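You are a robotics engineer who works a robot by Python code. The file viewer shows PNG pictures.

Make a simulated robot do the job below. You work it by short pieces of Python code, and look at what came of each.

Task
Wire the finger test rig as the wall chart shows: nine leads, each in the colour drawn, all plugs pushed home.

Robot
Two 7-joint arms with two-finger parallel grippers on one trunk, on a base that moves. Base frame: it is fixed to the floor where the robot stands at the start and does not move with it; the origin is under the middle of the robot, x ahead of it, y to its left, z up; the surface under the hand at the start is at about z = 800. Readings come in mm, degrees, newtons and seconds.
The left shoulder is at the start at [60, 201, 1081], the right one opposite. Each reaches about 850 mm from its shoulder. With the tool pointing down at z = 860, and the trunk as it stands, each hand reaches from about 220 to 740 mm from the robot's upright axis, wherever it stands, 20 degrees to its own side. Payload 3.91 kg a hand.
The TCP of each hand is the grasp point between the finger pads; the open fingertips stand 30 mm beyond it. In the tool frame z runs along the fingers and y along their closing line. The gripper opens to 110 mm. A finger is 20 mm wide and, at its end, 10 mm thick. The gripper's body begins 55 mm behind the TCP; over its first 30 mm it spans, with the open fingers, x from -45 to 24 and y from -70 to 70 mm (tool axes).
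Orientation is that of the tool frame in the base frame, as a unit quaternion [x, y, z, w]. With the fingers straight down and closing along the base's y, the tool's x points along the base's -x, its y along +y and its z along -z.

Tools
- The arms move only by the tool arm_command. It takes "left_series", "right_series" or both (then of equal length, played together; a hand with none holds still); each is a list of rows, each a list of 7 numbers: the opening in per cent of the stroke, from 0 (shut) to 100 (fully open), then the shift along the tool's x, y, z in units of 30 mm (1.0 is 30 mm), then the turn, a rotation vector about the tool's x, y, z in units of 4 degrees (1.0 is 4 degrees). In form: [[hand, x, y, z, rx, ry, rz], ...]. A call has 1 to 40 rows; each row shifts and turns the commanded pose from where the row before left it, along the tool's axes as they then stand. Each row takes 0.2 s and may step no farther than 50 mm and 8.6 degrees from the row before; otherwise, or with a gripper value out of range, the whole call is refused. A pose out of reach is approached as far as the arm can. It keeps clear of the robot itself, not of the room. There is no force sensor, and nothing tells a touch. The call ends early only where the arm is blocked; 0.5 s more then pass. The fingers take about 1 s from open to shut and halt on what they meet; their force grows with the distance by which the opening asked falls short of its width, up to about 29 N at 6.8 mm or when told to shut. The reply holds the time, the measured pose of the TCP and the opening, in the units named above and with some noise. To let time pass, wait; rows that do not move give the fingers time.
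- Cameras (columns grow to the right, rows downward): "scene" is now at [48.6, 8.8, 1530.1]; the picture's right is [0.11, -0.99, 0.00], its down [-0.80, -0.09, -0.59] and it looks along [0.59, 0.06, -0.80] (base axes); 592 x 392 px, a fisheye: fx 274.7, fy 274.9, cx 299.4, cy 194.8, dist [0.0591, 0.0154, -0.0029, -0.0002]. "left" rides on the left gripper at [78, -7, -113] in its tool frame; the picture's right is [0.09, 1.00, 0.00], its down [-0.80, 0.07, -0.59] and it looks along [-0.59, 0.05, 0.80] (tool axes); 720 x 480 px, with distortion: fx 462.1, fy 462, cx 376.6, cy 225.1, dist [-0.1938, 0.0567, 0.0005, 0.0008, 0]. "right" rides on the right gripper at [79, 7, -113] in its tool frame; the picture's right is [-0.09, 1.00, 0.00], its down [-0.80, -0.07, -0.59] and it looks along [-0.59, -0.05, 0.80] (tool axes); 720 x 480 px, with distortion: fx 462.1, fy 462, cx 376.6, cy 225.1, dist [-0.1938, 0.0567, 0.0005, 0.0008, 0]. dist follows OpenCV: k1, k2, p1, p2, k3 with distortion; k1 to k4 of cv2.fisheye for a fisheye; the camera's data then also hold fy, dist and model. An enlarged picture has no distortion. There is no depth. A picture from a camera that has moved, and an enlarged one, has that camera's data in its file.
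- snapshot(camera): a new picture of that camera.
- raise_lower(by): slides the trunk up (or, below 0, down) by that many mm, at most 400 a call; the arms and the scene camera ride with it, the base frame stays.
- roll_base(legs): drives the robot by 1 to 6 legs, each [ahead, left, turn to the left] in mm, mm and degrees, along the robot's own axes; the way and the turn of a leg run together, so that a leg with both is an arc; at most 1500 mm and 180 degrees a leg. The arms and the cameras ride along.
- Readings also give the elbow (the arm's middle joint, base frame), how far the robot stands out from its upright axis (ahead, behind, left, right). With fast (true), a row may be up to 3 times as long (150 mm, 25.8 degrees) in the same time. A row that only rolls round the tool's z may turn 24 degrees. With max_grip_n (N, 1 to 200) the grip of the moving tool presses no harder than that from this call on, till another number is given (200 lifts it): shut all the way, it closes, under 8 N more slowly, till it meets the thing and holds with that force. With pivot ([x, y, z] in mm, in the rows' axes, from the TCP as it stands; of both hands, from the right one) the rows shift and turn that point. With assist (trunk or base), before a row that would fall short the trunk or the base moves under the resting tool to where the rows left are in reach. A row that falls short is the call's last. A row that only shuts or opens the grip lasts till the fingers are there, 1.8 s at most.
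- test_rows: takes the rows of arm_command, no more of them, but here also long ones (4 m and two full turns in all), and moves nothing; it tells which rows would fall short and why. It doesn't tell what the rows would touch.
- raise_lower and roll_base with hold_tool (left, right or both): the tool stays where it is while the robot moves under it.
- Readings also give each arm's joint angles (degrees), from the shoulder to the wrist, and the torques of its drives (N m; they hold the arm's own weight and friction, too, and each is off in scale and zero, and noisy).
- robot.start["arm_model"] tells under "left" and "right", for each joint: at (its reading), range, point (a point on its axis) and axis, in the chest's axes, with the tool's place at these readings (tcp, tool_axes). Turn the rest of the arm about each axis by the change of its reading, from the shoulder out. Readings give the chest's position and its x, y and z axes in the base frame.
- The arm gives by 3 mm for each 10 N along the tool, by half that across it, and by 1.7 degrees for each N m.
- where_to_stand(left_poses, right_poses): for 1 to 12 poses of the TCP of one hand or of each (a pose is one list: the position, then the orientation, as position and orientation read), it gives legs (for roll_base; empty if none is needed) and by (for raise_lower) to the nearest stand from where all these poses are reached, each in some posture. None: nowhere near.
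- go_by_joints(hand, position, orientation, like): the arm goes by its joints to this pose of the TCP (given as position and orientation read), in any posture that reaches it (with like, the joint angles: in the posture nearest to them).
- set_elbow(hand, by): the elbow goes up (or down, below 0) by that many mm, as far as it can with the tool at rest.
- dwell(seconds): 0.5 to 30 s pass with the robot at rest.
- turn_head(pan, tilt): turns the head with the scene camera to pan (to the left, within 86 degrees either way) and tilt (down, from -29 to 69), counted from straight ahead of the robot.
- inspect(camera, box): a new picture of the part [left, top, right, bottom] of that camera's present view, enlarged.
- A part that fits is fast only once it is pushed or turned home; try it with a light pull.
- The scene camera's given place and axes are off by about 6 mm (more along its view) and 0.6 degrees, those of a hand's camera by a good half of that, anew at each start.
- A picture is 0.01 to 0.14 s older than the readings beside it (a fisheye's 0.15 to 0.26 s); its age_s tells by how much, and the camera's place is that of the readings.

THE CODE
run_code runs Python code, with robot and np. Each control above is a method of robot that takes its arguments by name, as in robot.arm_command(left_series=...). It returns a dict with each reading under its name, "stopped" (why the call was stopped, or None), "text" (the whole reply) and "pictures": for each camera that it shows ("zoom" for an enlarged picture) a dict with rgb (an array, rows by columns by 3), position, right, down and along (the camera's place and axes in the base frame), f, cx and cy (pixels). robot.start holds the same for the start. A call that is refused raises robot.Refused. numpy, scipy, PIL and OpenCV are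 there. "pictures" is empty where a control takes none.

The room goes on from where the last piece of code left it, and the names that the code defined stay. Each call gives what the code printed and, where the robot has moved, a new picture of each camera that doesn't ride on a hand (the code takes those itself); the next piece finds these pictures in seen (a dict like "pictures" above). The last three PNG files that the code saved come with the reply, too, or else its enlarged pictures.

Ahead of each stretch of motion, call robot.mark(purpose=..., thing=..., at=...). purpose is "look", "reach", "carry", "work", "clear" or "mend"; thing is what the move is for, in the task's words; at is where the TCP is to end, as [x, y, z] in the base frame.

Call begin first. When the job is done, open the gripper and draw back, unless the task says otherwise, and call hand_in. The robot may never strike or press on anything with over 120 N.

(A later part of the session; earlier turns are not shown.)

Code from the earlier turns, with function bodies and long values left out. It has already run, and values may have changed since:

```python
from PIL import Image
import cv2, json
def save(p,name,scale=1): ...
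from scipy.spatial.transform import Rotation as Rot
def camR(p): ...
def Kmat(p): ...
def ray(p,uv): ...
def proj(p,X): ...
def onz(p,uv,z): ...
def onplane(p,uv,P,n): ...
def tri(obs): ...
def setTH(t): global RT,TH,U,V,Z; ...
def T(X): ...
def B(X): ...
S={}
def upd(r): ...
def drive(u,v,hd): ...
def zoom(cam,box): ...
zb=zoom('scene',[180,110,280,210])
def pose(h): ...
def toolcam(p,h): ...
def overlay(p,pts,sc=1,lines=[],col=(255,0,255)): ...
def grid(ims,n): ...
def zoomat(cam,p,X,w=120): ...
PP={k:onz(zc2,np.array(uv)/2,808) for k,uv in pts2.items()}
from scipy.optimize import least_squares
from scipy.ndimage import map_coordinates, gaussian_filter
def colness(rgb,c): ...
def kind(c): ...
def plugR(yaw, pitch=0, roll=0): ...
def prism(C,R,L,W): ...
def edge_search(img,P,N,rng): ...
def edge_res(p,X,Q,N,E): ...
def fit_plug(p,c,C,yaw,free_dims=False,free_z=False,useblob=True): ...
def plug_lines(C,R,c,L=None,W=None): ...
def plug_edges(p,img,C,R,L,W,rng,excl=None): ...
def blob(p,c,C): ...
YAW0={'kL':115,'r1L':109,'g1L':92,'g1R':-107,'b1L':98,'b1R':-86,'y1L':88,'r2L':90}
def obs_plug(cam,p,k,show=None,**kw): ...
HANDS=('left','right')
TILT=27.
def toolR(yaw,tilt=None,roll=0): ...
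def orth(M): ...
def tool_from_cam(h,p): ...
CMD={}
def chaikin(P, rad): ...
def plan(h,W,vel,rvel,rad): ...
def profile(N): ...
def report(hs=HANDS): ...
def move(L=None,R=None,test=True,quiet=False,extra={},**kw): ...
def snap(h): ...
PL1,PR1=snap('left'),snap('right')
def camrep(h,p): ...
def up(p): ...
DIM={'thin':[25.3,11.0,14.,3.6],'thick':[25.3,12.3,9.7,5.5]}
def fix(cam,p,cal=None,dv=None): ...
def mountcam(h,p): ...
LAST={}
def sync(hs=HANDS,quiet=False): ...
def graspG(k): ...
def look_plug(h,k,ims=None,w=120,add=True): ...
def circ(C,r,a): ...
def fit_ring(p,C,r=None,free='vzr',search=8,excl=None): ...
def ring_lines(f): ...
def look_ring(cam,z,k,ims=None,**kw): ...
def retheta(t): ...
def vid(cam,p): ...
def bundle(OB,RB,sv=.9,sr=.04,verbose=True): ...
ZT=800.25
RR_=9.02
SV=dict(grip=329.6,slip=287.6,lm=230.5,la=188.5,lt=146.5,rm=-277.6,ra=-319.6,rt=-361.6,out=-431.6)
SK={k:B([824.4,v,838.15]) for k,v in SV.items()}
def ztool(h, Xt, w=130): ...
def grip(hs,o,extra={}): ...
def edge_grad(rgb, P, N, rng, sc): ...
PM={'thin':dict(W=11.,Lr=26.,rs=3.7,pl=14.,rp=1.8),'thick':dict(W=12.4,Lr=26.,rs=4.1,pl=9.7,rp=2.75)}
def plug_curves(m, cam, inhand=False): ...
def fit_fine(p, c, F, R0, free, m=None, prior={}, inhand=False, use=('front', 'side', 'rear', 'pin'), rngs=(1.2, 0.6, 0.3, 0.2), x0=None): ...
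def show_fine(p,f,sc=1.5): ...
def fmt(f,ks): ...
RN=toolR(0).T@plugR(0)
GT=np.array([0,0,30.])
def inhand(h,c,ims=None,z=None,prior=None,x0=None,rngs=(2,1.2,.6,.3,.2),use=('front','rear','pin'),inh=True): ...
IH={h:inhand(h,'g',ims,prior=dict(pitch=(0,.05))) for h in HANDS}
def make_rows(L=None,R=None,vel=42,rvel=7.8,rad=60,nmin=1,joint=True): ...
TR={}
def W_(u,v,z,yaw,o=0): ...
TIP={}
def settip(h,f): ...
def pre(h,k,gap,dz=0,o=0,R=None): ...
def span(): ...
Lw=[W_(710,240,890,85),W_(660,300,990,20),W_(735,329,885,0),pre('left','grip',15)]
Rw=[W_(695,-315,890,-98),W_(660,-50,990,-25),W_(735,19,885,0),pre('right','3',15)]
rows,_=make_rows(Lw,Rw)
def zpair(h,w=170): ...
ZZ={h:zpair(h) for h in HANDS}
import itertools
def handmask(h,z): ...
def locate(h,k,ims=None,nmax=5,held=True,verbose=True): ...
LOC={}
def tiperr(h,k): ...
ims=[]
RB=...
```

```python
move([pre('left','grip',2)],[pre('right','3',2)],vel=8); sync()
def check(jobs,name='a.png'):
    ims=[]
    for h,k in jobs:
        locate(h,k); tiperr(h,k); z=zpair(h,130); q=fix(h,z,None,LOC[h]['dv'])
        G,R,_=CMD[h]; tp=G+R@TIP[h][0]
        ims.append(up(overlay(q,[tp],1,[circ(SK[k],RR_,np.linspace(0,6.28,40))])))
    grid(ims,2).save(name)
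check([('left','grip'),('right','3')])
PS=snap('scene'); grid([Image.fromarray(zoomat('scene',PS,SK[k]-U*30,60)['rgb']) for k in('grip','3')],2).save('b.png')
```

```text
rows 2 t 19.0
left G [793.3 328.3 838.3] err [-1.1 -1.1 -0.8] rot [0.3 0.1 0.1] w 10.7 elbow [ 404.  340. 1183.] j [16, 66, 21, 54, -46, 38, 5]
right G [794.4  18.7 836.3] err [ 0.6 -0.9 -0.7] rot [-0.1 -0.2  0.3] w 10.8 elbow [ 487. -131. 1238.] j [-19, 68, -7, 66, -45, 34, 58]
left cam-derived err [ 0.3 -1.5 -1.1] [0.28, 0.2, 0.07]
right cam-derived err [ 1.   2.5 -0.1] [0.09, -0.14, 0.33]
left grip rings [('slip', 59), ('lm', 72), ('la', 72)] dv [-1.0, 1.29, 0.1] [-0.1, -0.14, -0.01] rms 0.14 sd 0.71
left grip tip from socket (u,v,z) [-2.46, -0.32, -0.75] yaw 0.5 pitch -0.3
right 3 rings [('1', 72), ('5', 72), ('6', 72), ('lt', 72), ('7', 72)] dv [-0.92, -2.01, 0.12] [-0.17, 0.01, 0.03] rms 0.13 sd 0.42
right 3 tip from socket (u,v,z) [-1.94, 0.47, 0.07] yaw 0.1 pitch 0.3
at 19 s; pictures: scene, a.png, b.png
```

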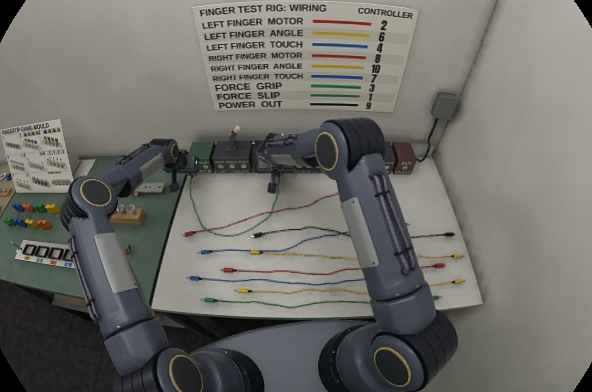

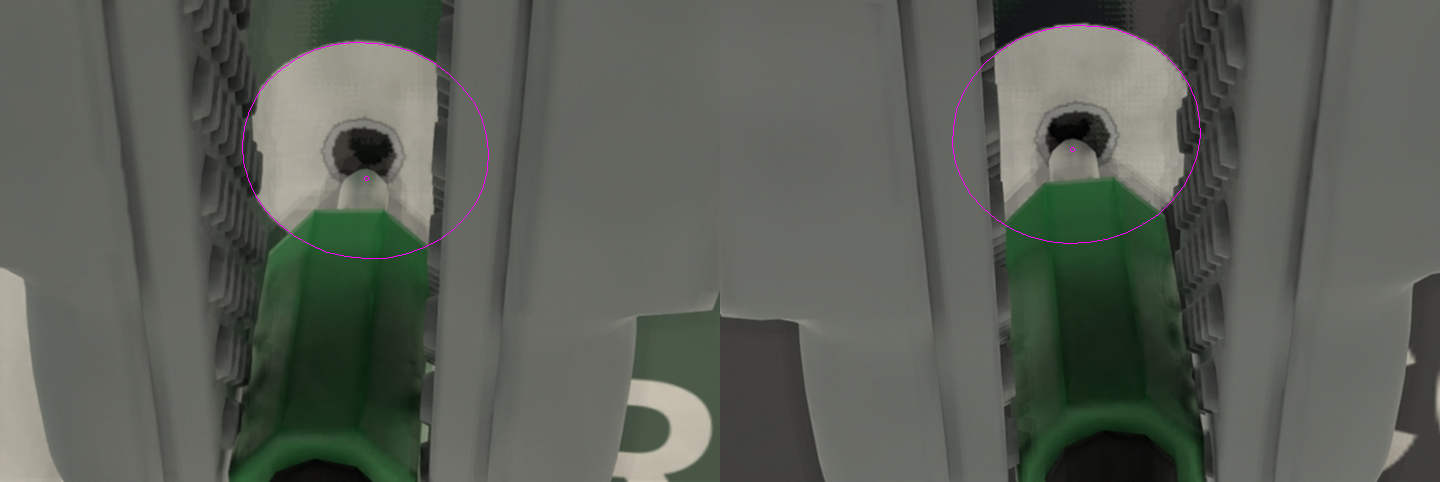

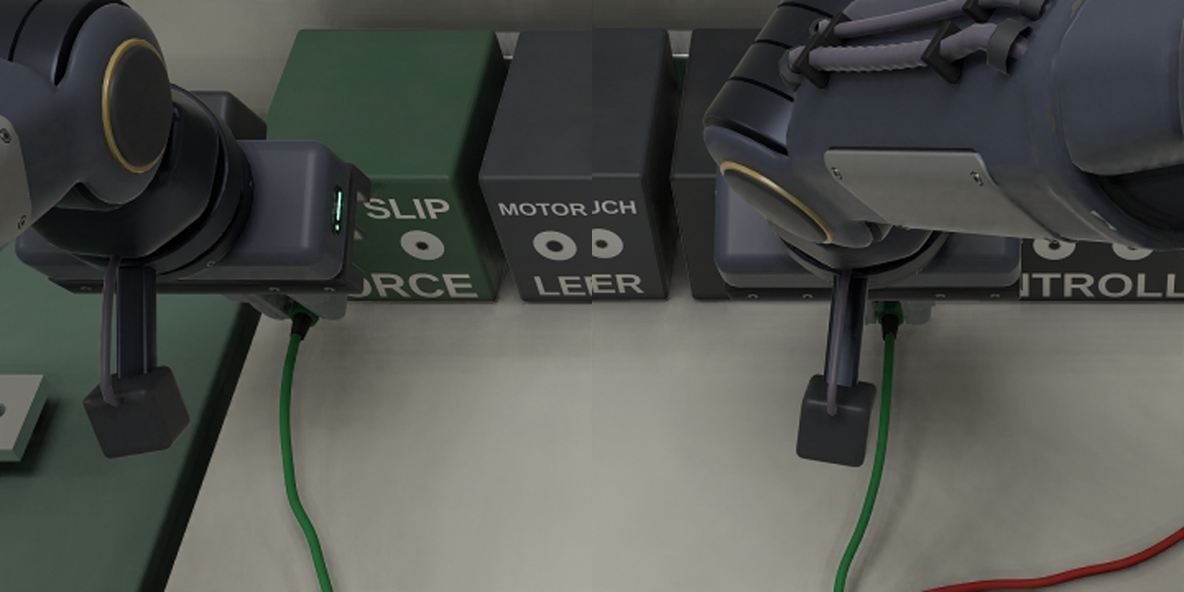

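```python
PINL={'thin':14.05,'thick':9.9}
def push(jobs,c,over=2.5):
    Wp={h:[pre(h,k,.5),pre(h,k,-PINL[kind(c)]-over)] for h,k in jobs}
    g=Wp[jobs[0][0]][-1]; robot.mark(purpose='work',thing='push plug home in '+' and '.join(NAME[k] for h,k in jobs),at=(g[0]-30*g[1][:,2]).tolist())
    move(Wp.get('left'),Wp.get('right'),vel=4.5,rad=1)
    for h,k in jobs: AIM[h]=[np.array(CMD[h][0]),CMD[h][1]]
AIM={}
NAME=dict(grip='FORCE GRIP',slip='FORCE SLIP',lm='LEFT FINGER MOTOR',la='LEFT FINGER ANGLE',lt='LEFT FINGER TOUCH',rm='RIGHT FINGER MOTOR',ra='RIGHT FINGER ANGLE',rt='RIGHT FINGER TOUCH',out='POWER OUT'); NAME.update({str(i):'CONTROLLER %d'%i for i in range(1,11)})
def refit(h,c,ims=None):
    x=IH[h]['x']; f=inhand(h,c,ims,prior=dict(u=(x['u'],.05)),x0={a:x[a] for a in('f','l','u','yaw','pitch','roll')},rngs=(1.2,.6,.3,.2),use=('front','rear')); settip(h,f); return f
def state(jobs,c,name='a.png'):
    sync([h for h,k in jobs],quiet=True); ims=[]
    for h,k in jobs:
        refit(h,c,ims); locate(h,k); tiperr(h,k); print('   hand from aim',np.round(T(CMD[h][0]-AIM[h][0]),2).tolist() if h in AIM else '')
    grid(ims,2).save(name)
jobs=[('left','grip'),('right','3')]
push(jobs,'g'); state(jobs,'g'); print(S['left_joint torques'],S['right_joint torques'])
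```

```text
rows 7 t 20.9
left G [808.8 327.7 838.6] err [-4.1 -1.7 -0.5] rot [ 0.1  0.8 -0.1] w 10.7 elbow [ 413.  332. 1164.] j [15, 70, 22, 47, -45, 42, 2]
right G [808.4  18.2 836.1] err [-4.  -1.4 -0.8] rot [-0.1  0.6 -0.2] w 10.8 elbow [ 493. -135. 1219.] j [-17, 70, -5, 60, -44, 37, 54]
left f 0.54 l 0.13 u -0.89 yaw 0.45 pitch -1.25 roll -5.13 rms 0.017 sd u 0.05 tip [27.29, 0.24, -1.2]
left grip rings [('slip', 72), ('lm', 72), ('la', 72)] dv [-0.07, 0.37, -0.9] [0.04, -0.1, -0.06] rms 0.14 sd 0.59
left grip tip from socket (u,v,z) [10.22, 0.35, 0.34] yaw 0.5 pitch -1.8
   hand from aim [-5.55, 0.3, 0.87]
right f 1.46 l 0.12 u 1.13 yaw 0.02 pitch -0.32 roll -0.81 rms 0.012 sd u 0.05 tip [28.21, 0.13, 1.06]
right 3 rings [('2', 43), ('4', 30), ('1', 72), ('5', 72), ('6', 72)] dv [-1.15, -1.87, 0.19] [-0.12, 0.04, 0.09] rms 0.11 sd 0.43
right 3 tip from socket (u,v,z) [12.83, 0.25, 0.16] yaw -0.2 pitch -0.8
   hand from aim [-3.37, 0.07, 0.51]
[-9.85, -20.63, 4.1, -7.35, -0.14, -2.42, 0.08] [-6.24, -21.22, 0.16, -5.9, -0.65, -2.06, 0.0]
at 21 s; pictures: scene, a.png
```

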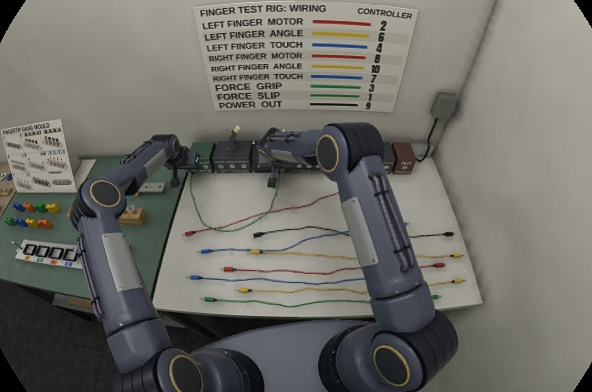

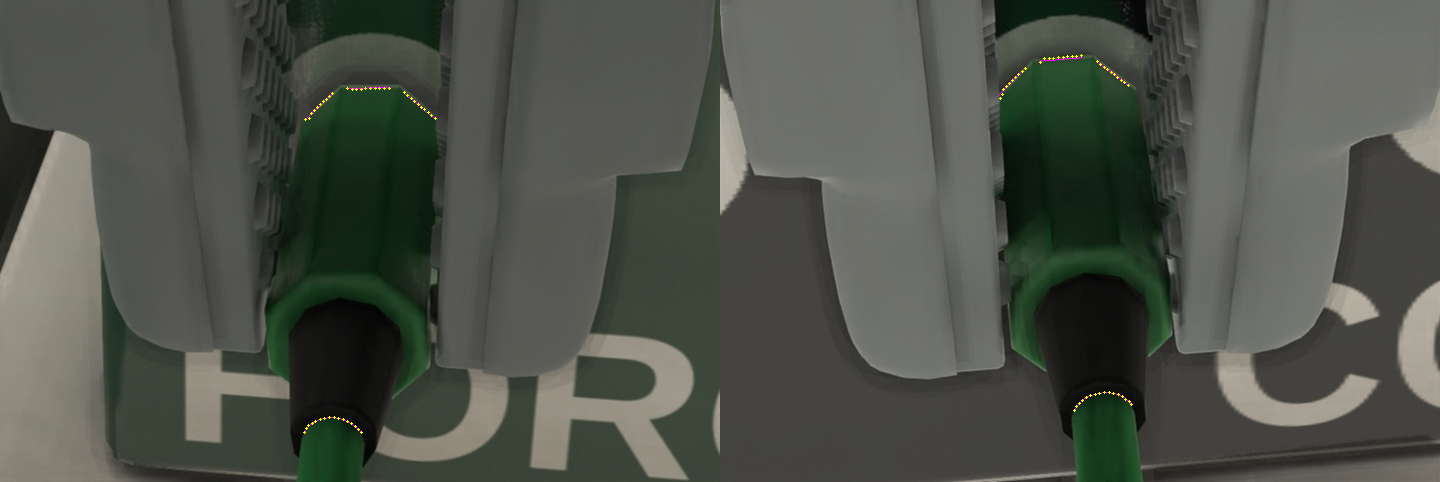

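```python
def nudge(d,vel=2.5,o=None,**kw):  # d: hand -> shift in table axes
    Wp={h:[(CMD[h][0]+B(x),CMD[h][1],CMD[h][2] if o is None else o)] for h,x in d.items()}
    move(Wp.get('left'),Wp.get('right'),vel=vel,**kw)
    for h,x in d.items():
        if h in AIM: AIM[h][0]=AIM[h][0]+B(x)
nudge({'left':[4.5,0,0],'right':[3.5,0,0]}); state(jobs,'g'); print(S['left_joint torques'],S['right_joint torques'])
```

```text
rows 2 t 21.4
left G [810.9 328.2 837.9] err [-1.  -1.5 -2.1] rot [-0.   0.3  0. ] w 10.7 elbow [ 414.  331. 1162.] j [15, 71, 22, 45, -45, 43, 1]
right G [808.8  18.2 836.2] err [-3.7 -1.5 -1.3] rot [-0.1  0.2  0.1] w 10.8 elbow [ 492. -134. 1217.] j [-16, 71, -4, 59, -43, 38, 53]
left f 0.54 l -0.09 u -0.90 yaw 0.04 pitch -1.22 roll -4.85 rms 0.015 sd u 0.05 tip [27.28, -0.08, -1.2]
left grip rings [('slip', 72), ('lm', 72)] dv [-1.91, 0.06, -0.03] [0.14, -0.08, -0.16] rms 0.14 sd 0.80
left grip tip from socket (u,v,z) [12.99, 0.02, -0.12] yaw -0.0 pitch -2.0
   hand from aim [-7.27, 0.34, 0.49]
right f 1.16 l -0.06 u 1.13 yaw -0.30 pitch -0.71 roll -0.64 rms 0.017 sd u 0.05 tip [27.91, -0.13, 0.96]
right 3 rings [('2', 44), ('4', 29), ('1', 72), ('5', 72), ('6', 72)] dv [-0.47, -0.93, 1.07] [-0.06, -0.03, 0.12] rms 0.11 sd 0.44
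right 3 tip from socket (u,v,z) [12.84, -0.0, 0.02] yaw -0.3 pitch -1.5
   hand from aim [-6.56, 0.01, 0.59]
[-10.39, -22.21, 4.46, -8.58, -0.16, -3.3, 0.01] [-4.34, -22.01, -0.57, -7.78, -0.96, -2.88, -0.01]
at 21 s; pictures: scene, a.png
```

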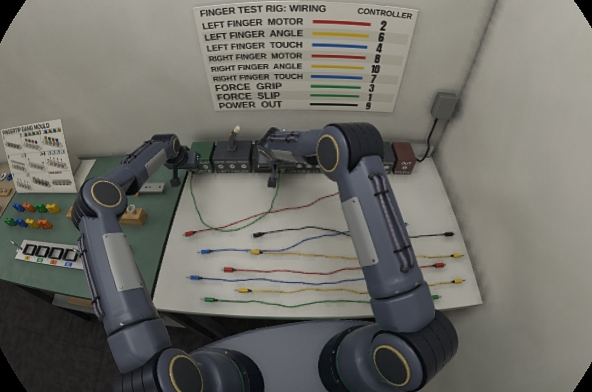

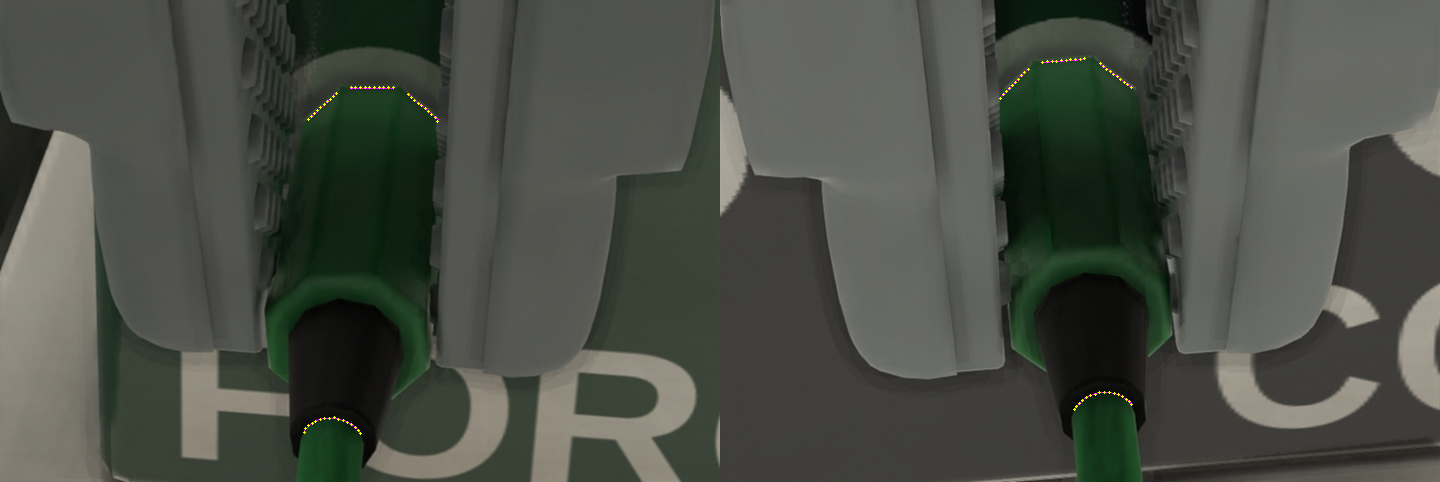

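```python
def seat(h,k,c,ims=None,g0=0.):
    # gap between the plug's front face and the box, taking the plug to be on the socket's axis
    z=zoomat(h,fix(h,LAST[h],None,LOC[h]['dv']),SK[k]-U*12,150); q=fix(h,z,None,LOC[h]['dv'])
    rgb=gaussian_filter(z['rgb'].astype(float),(.7,.7,0)); sc=q['f']/((SK[k]-q['position'])@q['along'])
    a=np.radians(np.linspace(65,115,15)); P=proj(q,circ(SK[k],RR_,a)); t=np.gradient(P,axis=0); N=np.c_[t[:,1],-t[:,0]]; N/=np.linalg.norm(N,axis=1)[:,None]
    Q,ok=edge_grad(rgb,P,N,.6*sc,sc); dzs=(proj(q,SK[k]+Z*(RR_+1))-proj(q,SK[k]+Z*RR_)); dz=np.median((((Q-P)*N).sum(1)/(N@dzs))[ok])
    f=fit_fine(q,c,SK[k]+Z*dz,plugR(0),['f','l','roll','yaw','pitch'],prior=dict(l=(0,.4),yaw=(0,1.5),pitch=(0,3),roll=(0,6)),use=('front','rear'),rngs=(1.2,.6,.3,.2),x0=dict(f=-g0))
    print(h,k,'GAP %.2f'%-f['x']['f'],'ring dz %.2f'%dz,fmt(f,['l','yaw','pitch','roll']))
    if ims is not None: ims.append(up(show_fine(q,f,1)))
    return -f['x']['f']
ims=[]
for h,k in jobs: seat(h,k,'g',ims)
grid(ims,2).save('a.png')
```

```text
left grip GAP 0.39 ring dz -0.02 l 0.07 yaw -0.04 pitch -1.74 roll -4.80 rms 0.015
right 3 GAP 0.59 ring dz 0.04 l 0.06 yaw -0.33 pitch -1.19 roll -0.76 rms 0.016
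at 21 s; pictures: a.png
```

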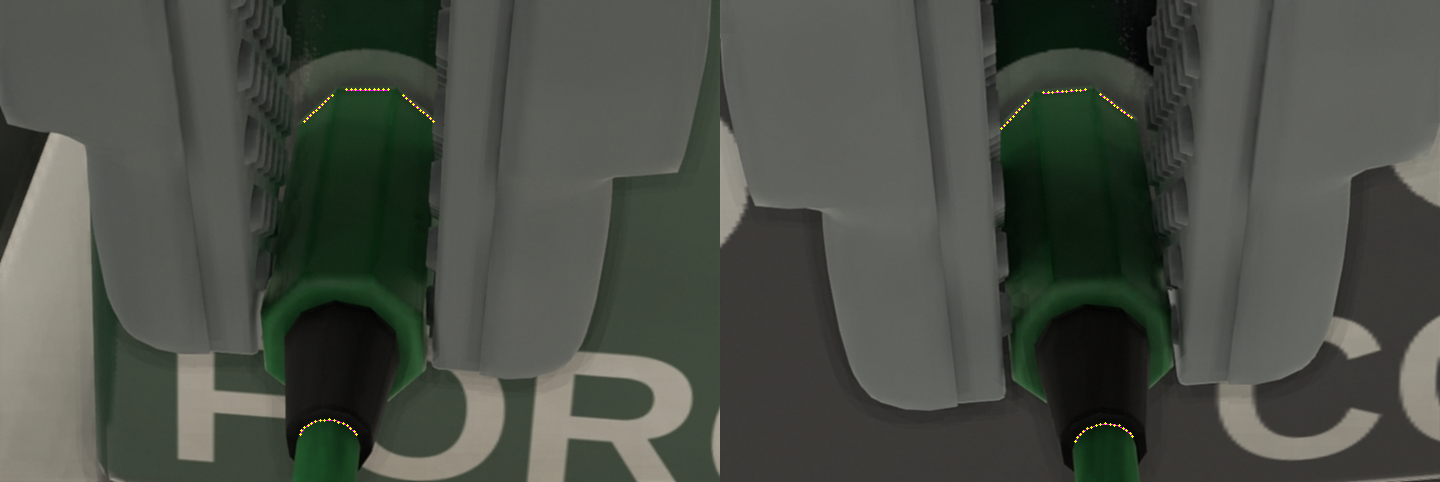

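```python
nudge({'left':[4,0,0],'right':[4,0,0]}); state(jobs,'g'); print(S['left_joint torques'],S['right_joint torques'])
for h,k in jobs: seat(h,k,'g')
```

```text
rows 2 t 22.1
left G [811.1 328.4 837.7] err [-3.  -1.4 -1.9] rot [ 0.   0.9 -0. ] w 10.7 elbow [ 418.  325. 1156.] j [14, 72, 23, 43, -44, 45, 0]
right G [809.   18.5 836.8] err [-4.3 -1.1 -0.8] rot [-0.2  0.5 -0.3] w 10.8 elbow [ 494. -134. 1218.] j [-16, 71, -4, 58, -43, 39, 52]
left f 0.93 l -0.09 u -0.90 yaw -0.04 pitch 0.20 roll -4.53 rms 0.016 sd u 0.05 tip [27.68, -0.1, -0.85]
left grip rings [('slip', 72), ('lm', 72), ('la', 72)] dv [-1.41, 1.2, 0.7] [0.16, -0.13, -0.08] rms 0.13 sd 0.60
left grip tip from socket (u,v,z) [13.51, 0.09, -0.17] yaw -0.2 pitch -1.2
   hand from aim [-11.14, 0.45, 0.43]
right f 1.36 l -0.06 u 1.13 yaw -0.23 pitch -0.23 roll -0.61 rms 0.014 sd u 0.05 tip [28.11, -0.11, 1.07]
right 3 rings [('2', 44), ('4', 29), ('1', 72), ('5', 72), ('6', 72)] dv [0.12, -1.8, 0.75] [-0.11, -0.01, 0.05] rms 0.12 sd 0.44
right 3 tip from socket (u,v,z) [13.09, -0.01, -0.1] yaw -0.4 pitch -1.5
   hand from aim [-10.52, 0.04, 0.63]
[-12.32, -22.74, 5.32, -10.19, -0.11, -4.78, 0.01] [-4.91, -24.76, -0.38, -10.0, -1.36, -4.15, -0.08]
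left grip GAP 0.36 ring dz 0.03 l 0.14 yaw -0.19 pitch -1.16 roll -4.65 rms 0.016
right 3 GAP 0.54 ring dz 0.05 l 0.07 yaw -0.41 pitch -1.32 roll -0.88 rms 0.018
at 22 s; pictures: scene, a.png
```

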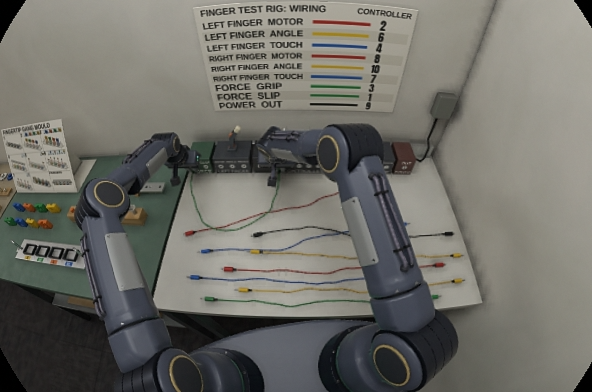

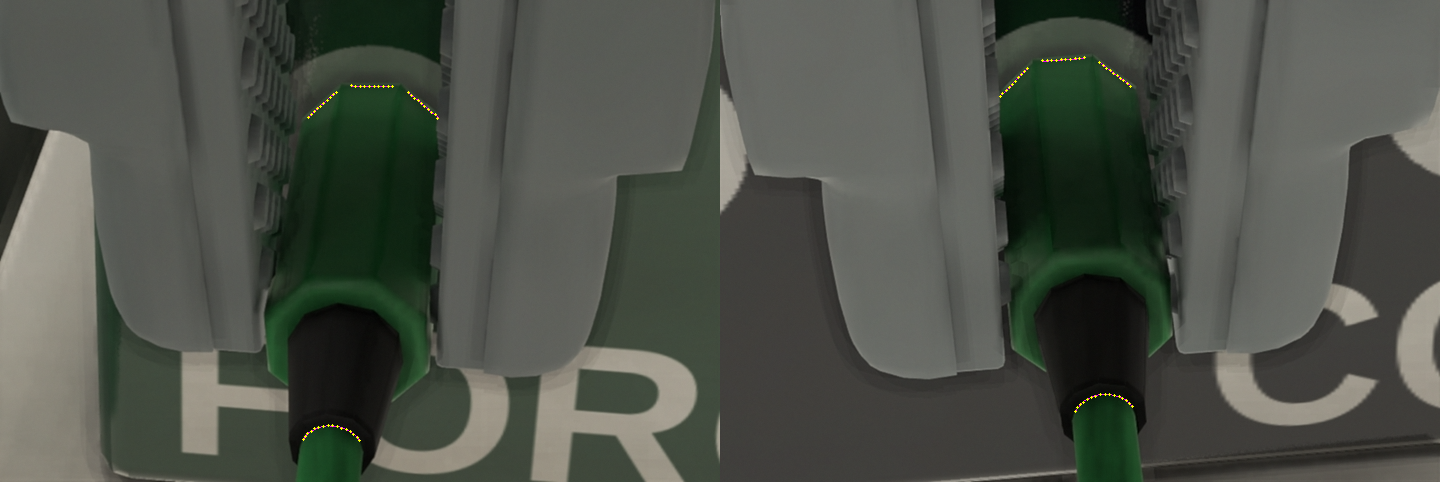

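```python
def pull(jobs,c,d=2.0):
    robot.mark(purpose='work',thing='light pull on the plug in '+' and '.join(NAME[k] for h,k in jobs),at=(CMD[jobs[0][0]][0]-30*CMD[jobs[0][0]][1][:,2]).tolist())
    nudge({h:[T(CMD[h][0]-AIM[h][0])[0]-d,0,0] for h,k in jobs},vel=6,quiet=True); sync([h for h,k in jobs],quiet=True); ims=[]; out=[]
    for h,k in jobs:
        locate(h,k,verbose=False); print('   hand from aim',np.round(T(CMD[h][0]-AIM[h][0]),2).tolist(),'J6',S[h+'_joint torques'][5]); out.append(seat(h,k,c,ims))
    grid(ims,2).save('a.png'); return out
pull(jobs,'g')
```

```text
hand from aim [2.07, 0.35, -0.29] J6 -0.19
left grip GAP 0.63 ring dz 0.02 l 0.26 yaw 0.20 pitch 0.48 roll -4.07 rms 0.017
   hand from aim [2.04, -0.04, 0.13] J6 -0.12
right 3 GAP 0.79 ring dz 0.00 l 0.03 yaw -0.28 pitch -0.31 roll -0.30 rms 0.017
at 23 s; pictures: scene, a.png
```

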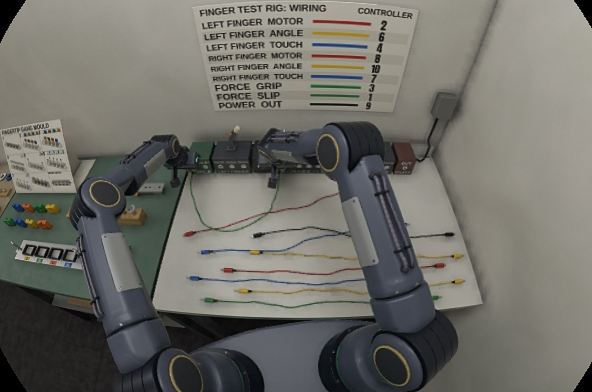

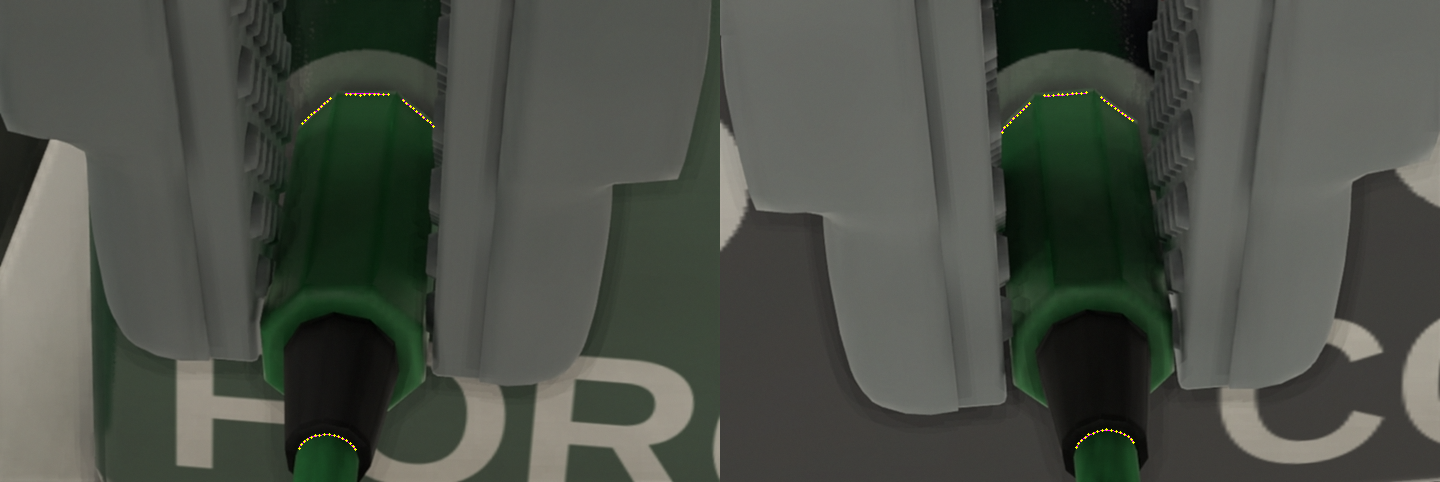

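```python
q=fix('left',mountcam('left',PL1))
print('rail',onplane(q,[(683,301),(74,266)],[0,0,-55],np.array([0,0,1.])))
print('upper',onplane(q,[(719,345),(20,352),(5,338),(30,372),(0,400)],[24,0,0],np.array([1.,0,0])))
print('box top',T(onplane(fix('scene',zb),np.array([(250,597),(630,597),(1000,597)])/2,SK['1'],U)))
PS=snap('scene'); z=zoom('scene',[170,135,470,315]); save(z,'a.png',2)
print({k:(T(PP[k]).round().tolist(),round(YAW0[k])) for k in PP})
```

```text
rail [[ 23.   54.6 -55. ]
 [ 22.4 -55.5 -55. ]]
upper [[ 24.   54.9 -66.4]
 [ 24.  -53.1 -74.8]
 [ 24.  -56.9 -72.8]
 [ 24.  -49.8 -77.8]
 [ 24.  -51.4 -82.4]]
box top [[824.4 307.2 877.4]
 [824.4 188.6 877.9]
 [824.4  73.2 878.4]]
{'g1L': ([716.0, 256.0, 806.0], 92), 'g1R': ([697.0, -349.0, 806.0], -107), 'r1L': ([567.0, 296.0, 807.0], 109), 'r1R': ([765.0, -293.0, 807.0], -73), 'kL': ([570.0, 68.0, 806.0], 114), 'kR': ([558.0, -540.0, 806.0], -89), 'b1L': ([507.0, 231.0, 806.0], 99), 'b1R': ([605.0, -381.0, 806.0], -86), 'y1L': ([512.0, 80.0, 806.0], 87), 'r2L': ([453.0, 152.0, 807.0], 90), 'r2R': ([456.0, -471.0, 807.0], -90), 'b2L': ([423.0, 248.0, 806.0], 89), 'b2R': ([424.0, -374.0, 806.0], -91), 'y2L': ([394.0, 102.0, 806.0], 89), 'g2L': ([362.0, 195.0, 806.0], 89), 'y1R': ([484.0, -542.0, 806.0], -91), 'y2R': ([401.0, -520.0, 806.0], -90), 'g2R': ([361.0, -427.0, 806.0], -91)}
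at 23 s; pictures: a.png
```

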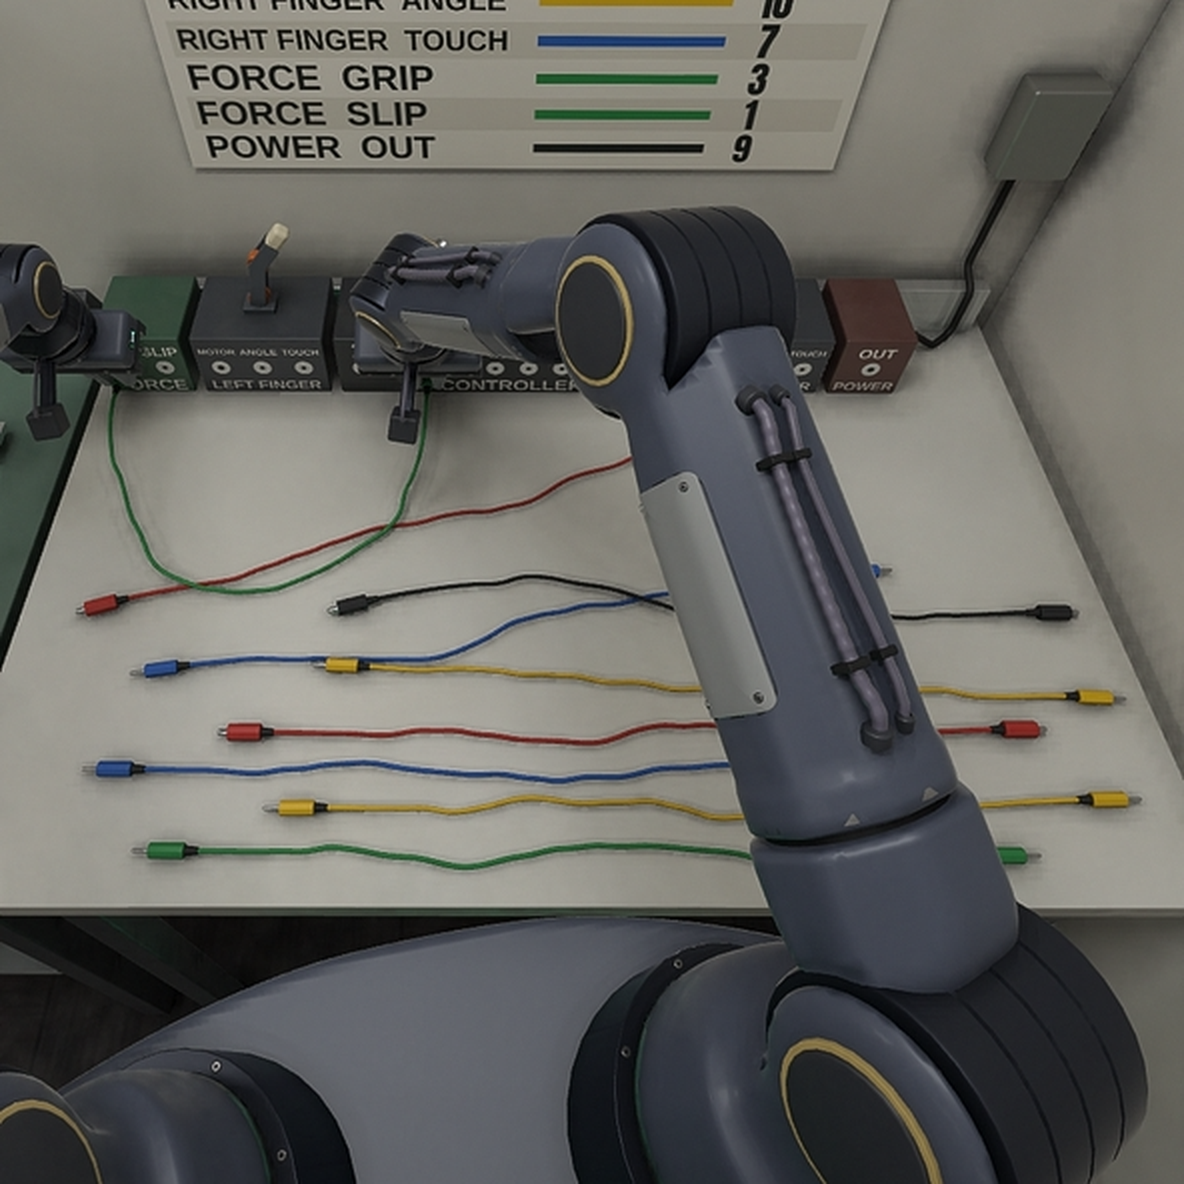

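```python
def release(hs,o=20):
    robot.mark(purpose='clear',thing='let go of the plug',at=(CMD[hs[0]][0]-75*CMD[hs[0]][1][:,2]).tolist())
    grip(hs,o)
    for h in hs:
        if h in AIM: CMD[h][0]=AIM[h][0].copy(); del AIM[h]
def back(h,d=45,o=20): return (CMD[h][0]-d*CMD[h][1][:,2],CMD[h][1],o)
def graspG(k):
    f=plugR(YAW0[k])[:,0]; G=PP[k]+0.3*f; G[2]=ZT+0.9+10*np.sin(np.radians(TILT)); return G,toolR(YAW0[k])
def hover(k,d=40,o=26):
    G,R=graspG(k); return (G-d*R[:,2],R,o)
def tcp(w): return (w[0]-30*w[1][:,2]).tolist()
release(HANDS)
Lw=[back('left'),W_(660,300,905,60,26),hover('r1L',75),hover('r1L')]
Rw=[back('right'),W_(735,-130,905,-35,26),hover('r1R',75),hover('r1R')]
robot.mark(purpose='reach',thing='both plugs of the red lead',at=tcp(Lw[-1]))
move(Lw,Rw); sync()
def measure(h,k,ims=None):
    # plug on the table: coarse fit, then fine fit with its size giving the distance
    c=k[0]; p=fix(h,LAST[h]); z=zoomat(h,p,PP[k],220); q=fix(h,z); f=fit_plug(q,c,PP[k],YAW0[k])
    R0=plugR(f['yaw']); z=zoomat(h,p,f['C']-R0[:,0]*3,140); q=fix(h,z)
    g=fit_fine(q,c,f['C']+R0[:,0]*12.2,R0,['f','l','u','yaw','roll'],prior=dict(u=(0,1.5),roll=(0,6)),use=('front','side','rear','pin') if c!='k' else('front','pin'))
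    C=g['F']-g['R'][:,0]*12.2; yaw=f['yaw']+g['x']['yaw']
    print(h,k,T(C),'moved',T(C-PP[k]),'yaw %.1f'%yaw,fmt(g,['f','l','u','roll']),'sd %.2f'%g['sd']['u'])
    if ims is not None: ims.append(up(show_fine(q,g,1)))
    return C,yaw,g
ims=[]; M={h:measure(h,k,ims) for h,k in(('left','r1L'),('right','r1R'))}
grid(ims+[up(LAST['left']),up(LAST['right'])],2).save('a.png')
```

```text
t 23.9 None {'left': 19.9, 'right': 19.9}
rows 19 t 28.7
left G [571.5 280.  842.1] err [-0.9  0.6  0.8] rot [-0.1  0.3 -0.1] w 25.7 elbow [ 398.  186. 1288.] j [-20, 57, -20, 87, -36, 56, 131]
right G [ 758.1 -276.6  840.3] err [-1.5 -0.7 -1. ] rot [ 0.1  0.3 -0. ] w 25.9 elbow [ 489. -191. 1253.] j [-10, 61, -27, 71, -32, 49, 100]
left cam-derived err [-0.6 -0.5  1.3] [0.09, 0.29, -0.24]
right cam-derived err [-0.8  0.3 -0.7] [-0.04, 0.19, -0.01]
left r1L [568.  293.5 808.5] moved [ 1.3 -2.7  2. ] yaw 107.7 f -2.29 l -0.11 u 1.98 roll 1.29 rms 0.040 sd 0.12
right r1R [ 762.8 -291.2  809.1] moved [-2.1  1.8  2.6] yaw -77.9 f -3.24 l 0.09 u 2.61 roll 0.46 rms 0.022 sd 0.12
at 29 s; pictures: scene, a.png
```

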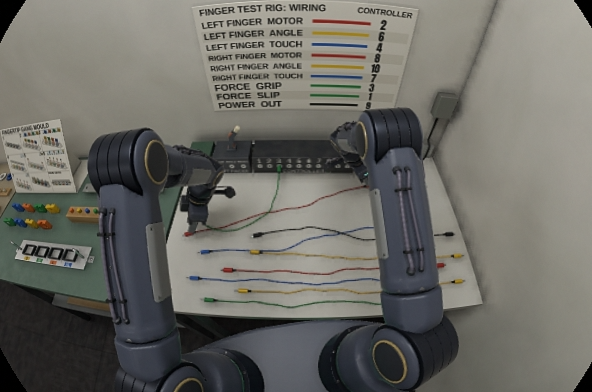

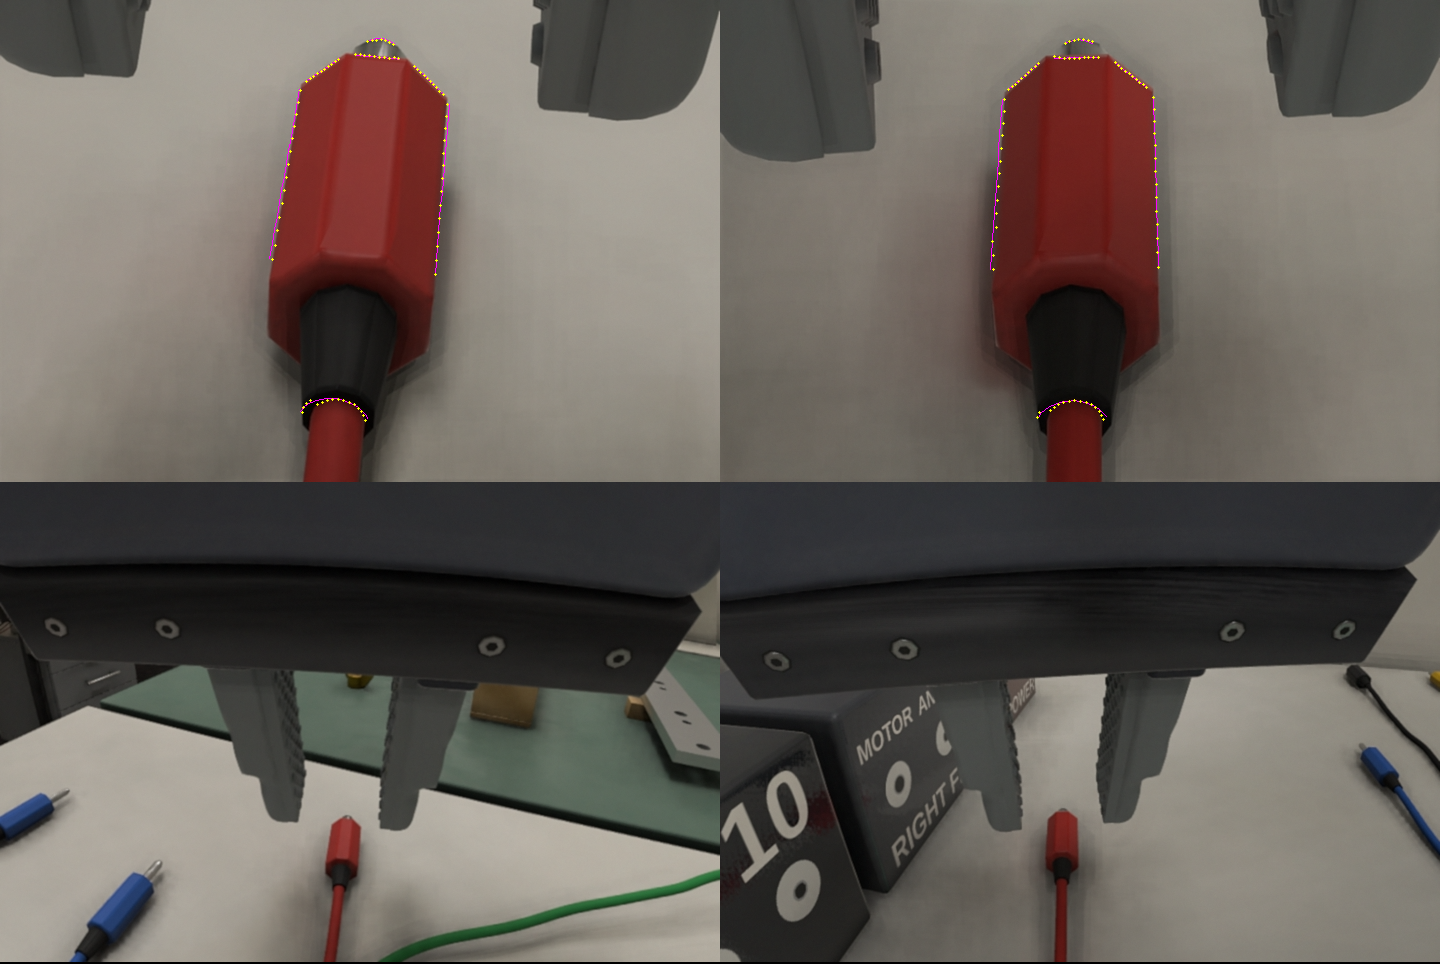

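```python
PM['thick'].update(rs=1.98)
g0=CMD['right'][0].copy(); ob=locate('right','10',held=False); print(T(CMD['right'][0]-g0))
for a in('rm',):
    z=zoomat('right',fix('right',LAST['right']),SK[a],120); f=fit_ring(fix('right',z,None,LOC['right']['dv']),SK[a]); print(a,T(f['C']),f['r'])
ims=[]; M={h:measure(h,k,ims) for h,k in(('left','r1L'),('right','r1R'))}
for h,k in(('left','r1L'),('right','r1R')):
    C,yaw,g=M[h]; p=fix(h,LAST[h]); z=zoomat(h,p,C,140); q=fix(h,z)
    g=fit_fine(q,'r',g['F'],g['R'],['f','l','u','yaw','roll','W','pl'],rngs=(.5,.3,.2)); print(T(g['F']),fmt(g,['f','l','u','W','pl']))
grid(ims,2).save('a.png')
```

```text
right 10 rings [('10', 72), ('rm', 72)] dv [0.55, 0.05, 0.27] [0.17, 0.02, 0.08] rms 0.13 sd 0.50
[ 0.7  0.4 -0.1]
rm [ 824.4 -277.6  838.2] 9.04323629730398
left r1L [567.1 296.  806.6] moved [ 0.4 -0.3  0.1] yaw 108.3 f 0.26 l 0.00 u 0.09 roll 1.10 rms 0.020 sd 0.09
right r1R [ 763.5 -294.1  807. ] moved [-1.4 -1.1  0.5] yaw -77.7 f -0.31 l 0.16 u 0.47 roll 1.69 rms 0.019 sd 0.09
[563.4 307.3 806.9] f -0.32 l -0.03 u 0.28 W 12.83 pl 9.64 rms 0.005
[ 766.1 -306.   807. ] f -0.02 l 0.01 u 0.00 W 12.91 pl 9.99 rms 0.017
at 29 s; pictures: a.png
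```

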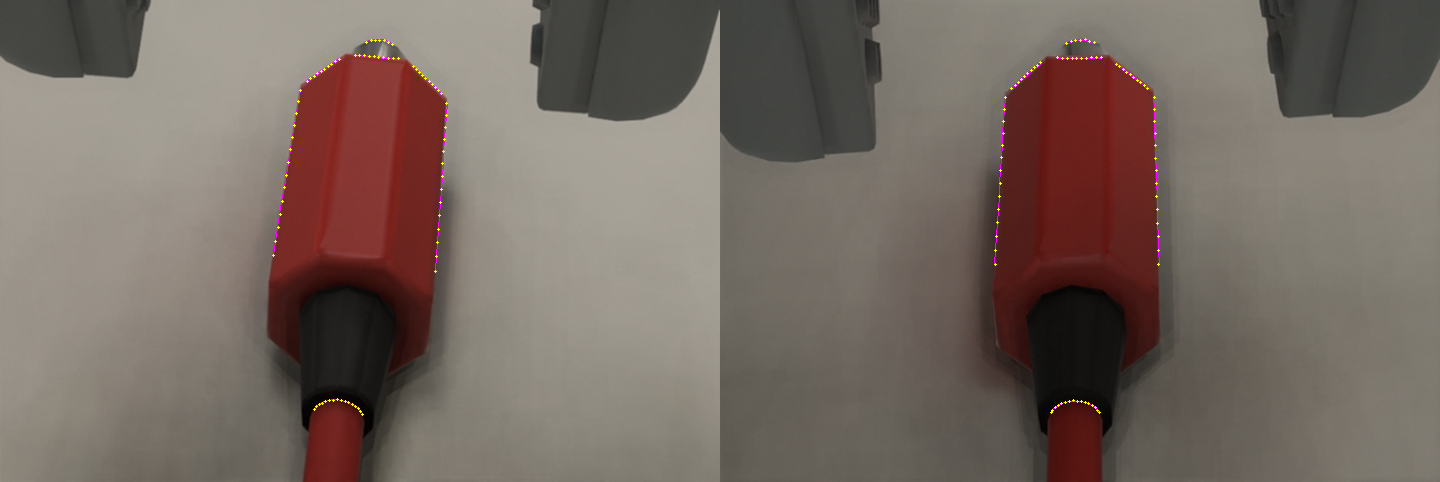

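```python
def pick(M,c,o=24):
    Wp={}
    for h,(C,yaw,g) in M.items():
        P,R=tool_from_cam(h,LAST[h]); CMD[h][0]=P+30*R[:,2]; CMD[h][1]=R
        G=C-0.5*plugR(yaw)[:,0]; G[2]=C[2]-PM[kind(c)]['W']/2+0.9+10*np.sin(np.radians(TILT)); R=toolR(yaw)
        Wp[h]=[(G-14*R[:,2],R,o),(G,R,o)]
    rows,new=make_rows(Wp.get('left'),Wp.get('right'),vel=15,rad=10)
    for k in rows: rows[k]+=[[o/1.1,0,0,0,0,0,0],[0,0,0,0,0,0,0]]
    t=robot.test_rows(**rows)['text']; assert 'every row is in reach' in t,t
    r=upd(robot.arm_command(**rows)); CMD.update(new)
    for h in M: CMD[h][2]=0
    print(r['stopped'],r['t']); report(list(M)); sync(list(M)); ims=[]
    for h in M:
        IH[h]=inhand(h,c,ims,prior=dict(pitch=(0,.1)),use=('front','rear','pin')); settip(h,IH[h])
    grid(ims,2).save('a.png')
pick(M,'r')
```

```text
None 30.5
left G [566.1 295.2 804.6] err [-1.2 -0.3 -0.9] rot [ 0.3 -0.2  0.2] w 12.5 elbow [ 414.  186. 1266.] j [-17, 61, -22, 87, -37, 50, 133]
right G [ 763.3 -293.4  804.6] err [-0.1  0.2 -1.4] rot [ 0.1 -0.2 -0. ] w 12.3 elbow [ 503. -195. 1224.] j [-7, 66, -27, 67, -30, 48, 103]
left cam-derived err [-0.7  0.4 -0.8] [0.14, -0.23, 0.29]
right cam-derived err [-0.4 -0.3  0.2] [-0.02, -0.24, -0.09]
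left f 0.02 l -0.07 u 2.25 yaw 0.11 pitch 0.02 roll 3.39 rms 0.008 sd u 0.15 tip [22.62, -0.05, 2.25]
right f -1.39 l 0.07 u 1.99 yaw -0.07 pitch 0.03 roll 2.14 rms 0.007 sd u 0.15 tip [21.21, 0.06, 2.0]
at 31 s; pictures: scene, a.png
```

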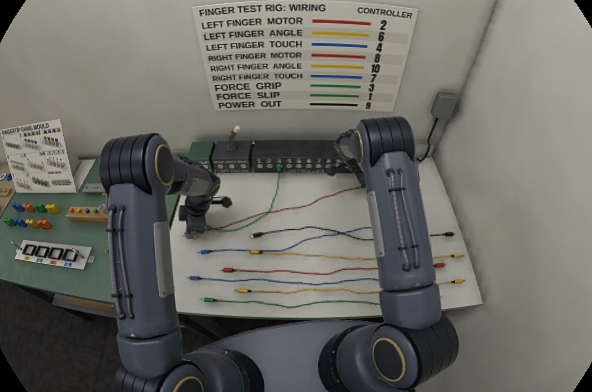

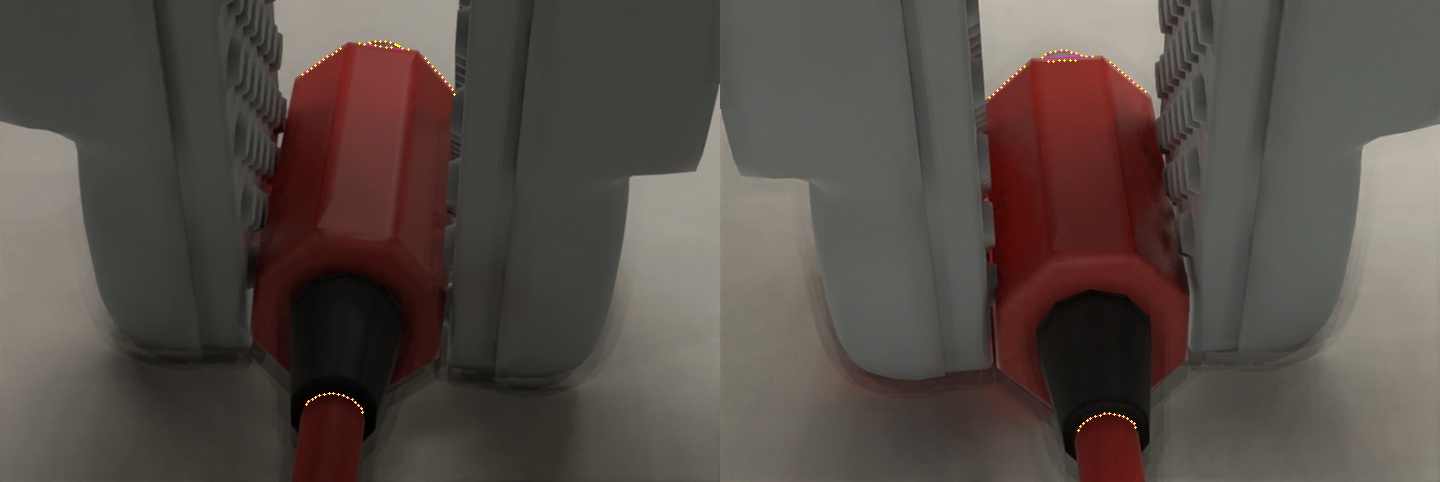

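```python
def approach(jobs,c,name='a.png'):
    sync([h for h,k in jobs],quiet=True); ims=[]
    for h,k in jobs:
        refit(h,c,ims); locate(h,k); tiperr(h,k)
    grid(ims+[up(LAST[h]) for h,k in jobs],len(jobs) if len(jobs)>1 else 2).save(name)
jobs=[('left','lm'),('right','2')]
Lw=[W_(555,290,860,100),W_(520,270,960,70),W_(620,245,1020,10),W_(735,231,890,0),pre('left','lm',8)]
Rw=[W_(715,-275,870,-85),W_(540,-220,960,-70),W_(620,15,1020,-10),W_(735,53,890,0),pre('right','2',8)]
rows,_=make_rows(Lw,Rw); print(len(rows['left_series']),span())
robot.mark(purpose='carry',thing='red lead to LEFT FINGER MOTOR and controller 2',at=tcp(Lw[-1]))
move(Lw,Rw); approach(jobs,'r')
save(zoom('scene',[170,135,470,315]),'b.png',2)
```

```text
23 [616, 603, 583, 564, 544, 525, 505, 475, 450, 420, 387, 355, 322, 290, 263, 239, 215, 203, 191, 182, 178, 177, 177]
rows 23 t 36.0
left G [794.4 230.4 833.6] err [ 0.7 -0.2 -2.3] rot [-0.5  0.1  0.2] w 12.4 elbow [ 423.  276. 1211.] j [2, 65, 7, 61, -39, 32, 15]
right G [797.9  54.8 835.2] err [ 2.7  1.5 -1. ] rot [ 0.  -0.1 -0.2] w 12.3 elbow [ 481. -108. 1216.] j [-21, 72, -7, 59, -43, 38, 58]
left f -0.06 l -0.07 u 2.25 yaw -0.02 pitch 0.18 roll 3.33 rms 0.011 sd u 0.05 tip [22.54, -0.08, 2.28]
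left lm rings [('lm', 31), ('la', 58), ('slip', 72), ('lt', 72), ('grip', 51)] dv [-0.71, -0.32, 0.75] [0.18, -0.11, 0.08] rms 0.17 sd 0.46
left lm tip from socket (u,v,z) [-8.08, 0.96, -0.85] yaw 0.2 pitch 0.2
right f -1.35 l 0.05 u 1.99 yaw -0.06 pitch 0.33 roll 1.94 rms 0.011 sd u 0.05 tip [21.25, 0.04, 2.05]
right 2 rings [('4', 72), ('lt', 72), ('5', 72), ('6', 72)] dv [-0.68, -2.12, -0.65] [-0.01, -0.02, 0.04] rms 0.14 sd 0.42
right 2 tip from socket (u,v,z) [-6.51, 1.92, -0.09] yaw -0.0 pitch 0.4
at 36 s; pictures: scene, a.png, b.png
```

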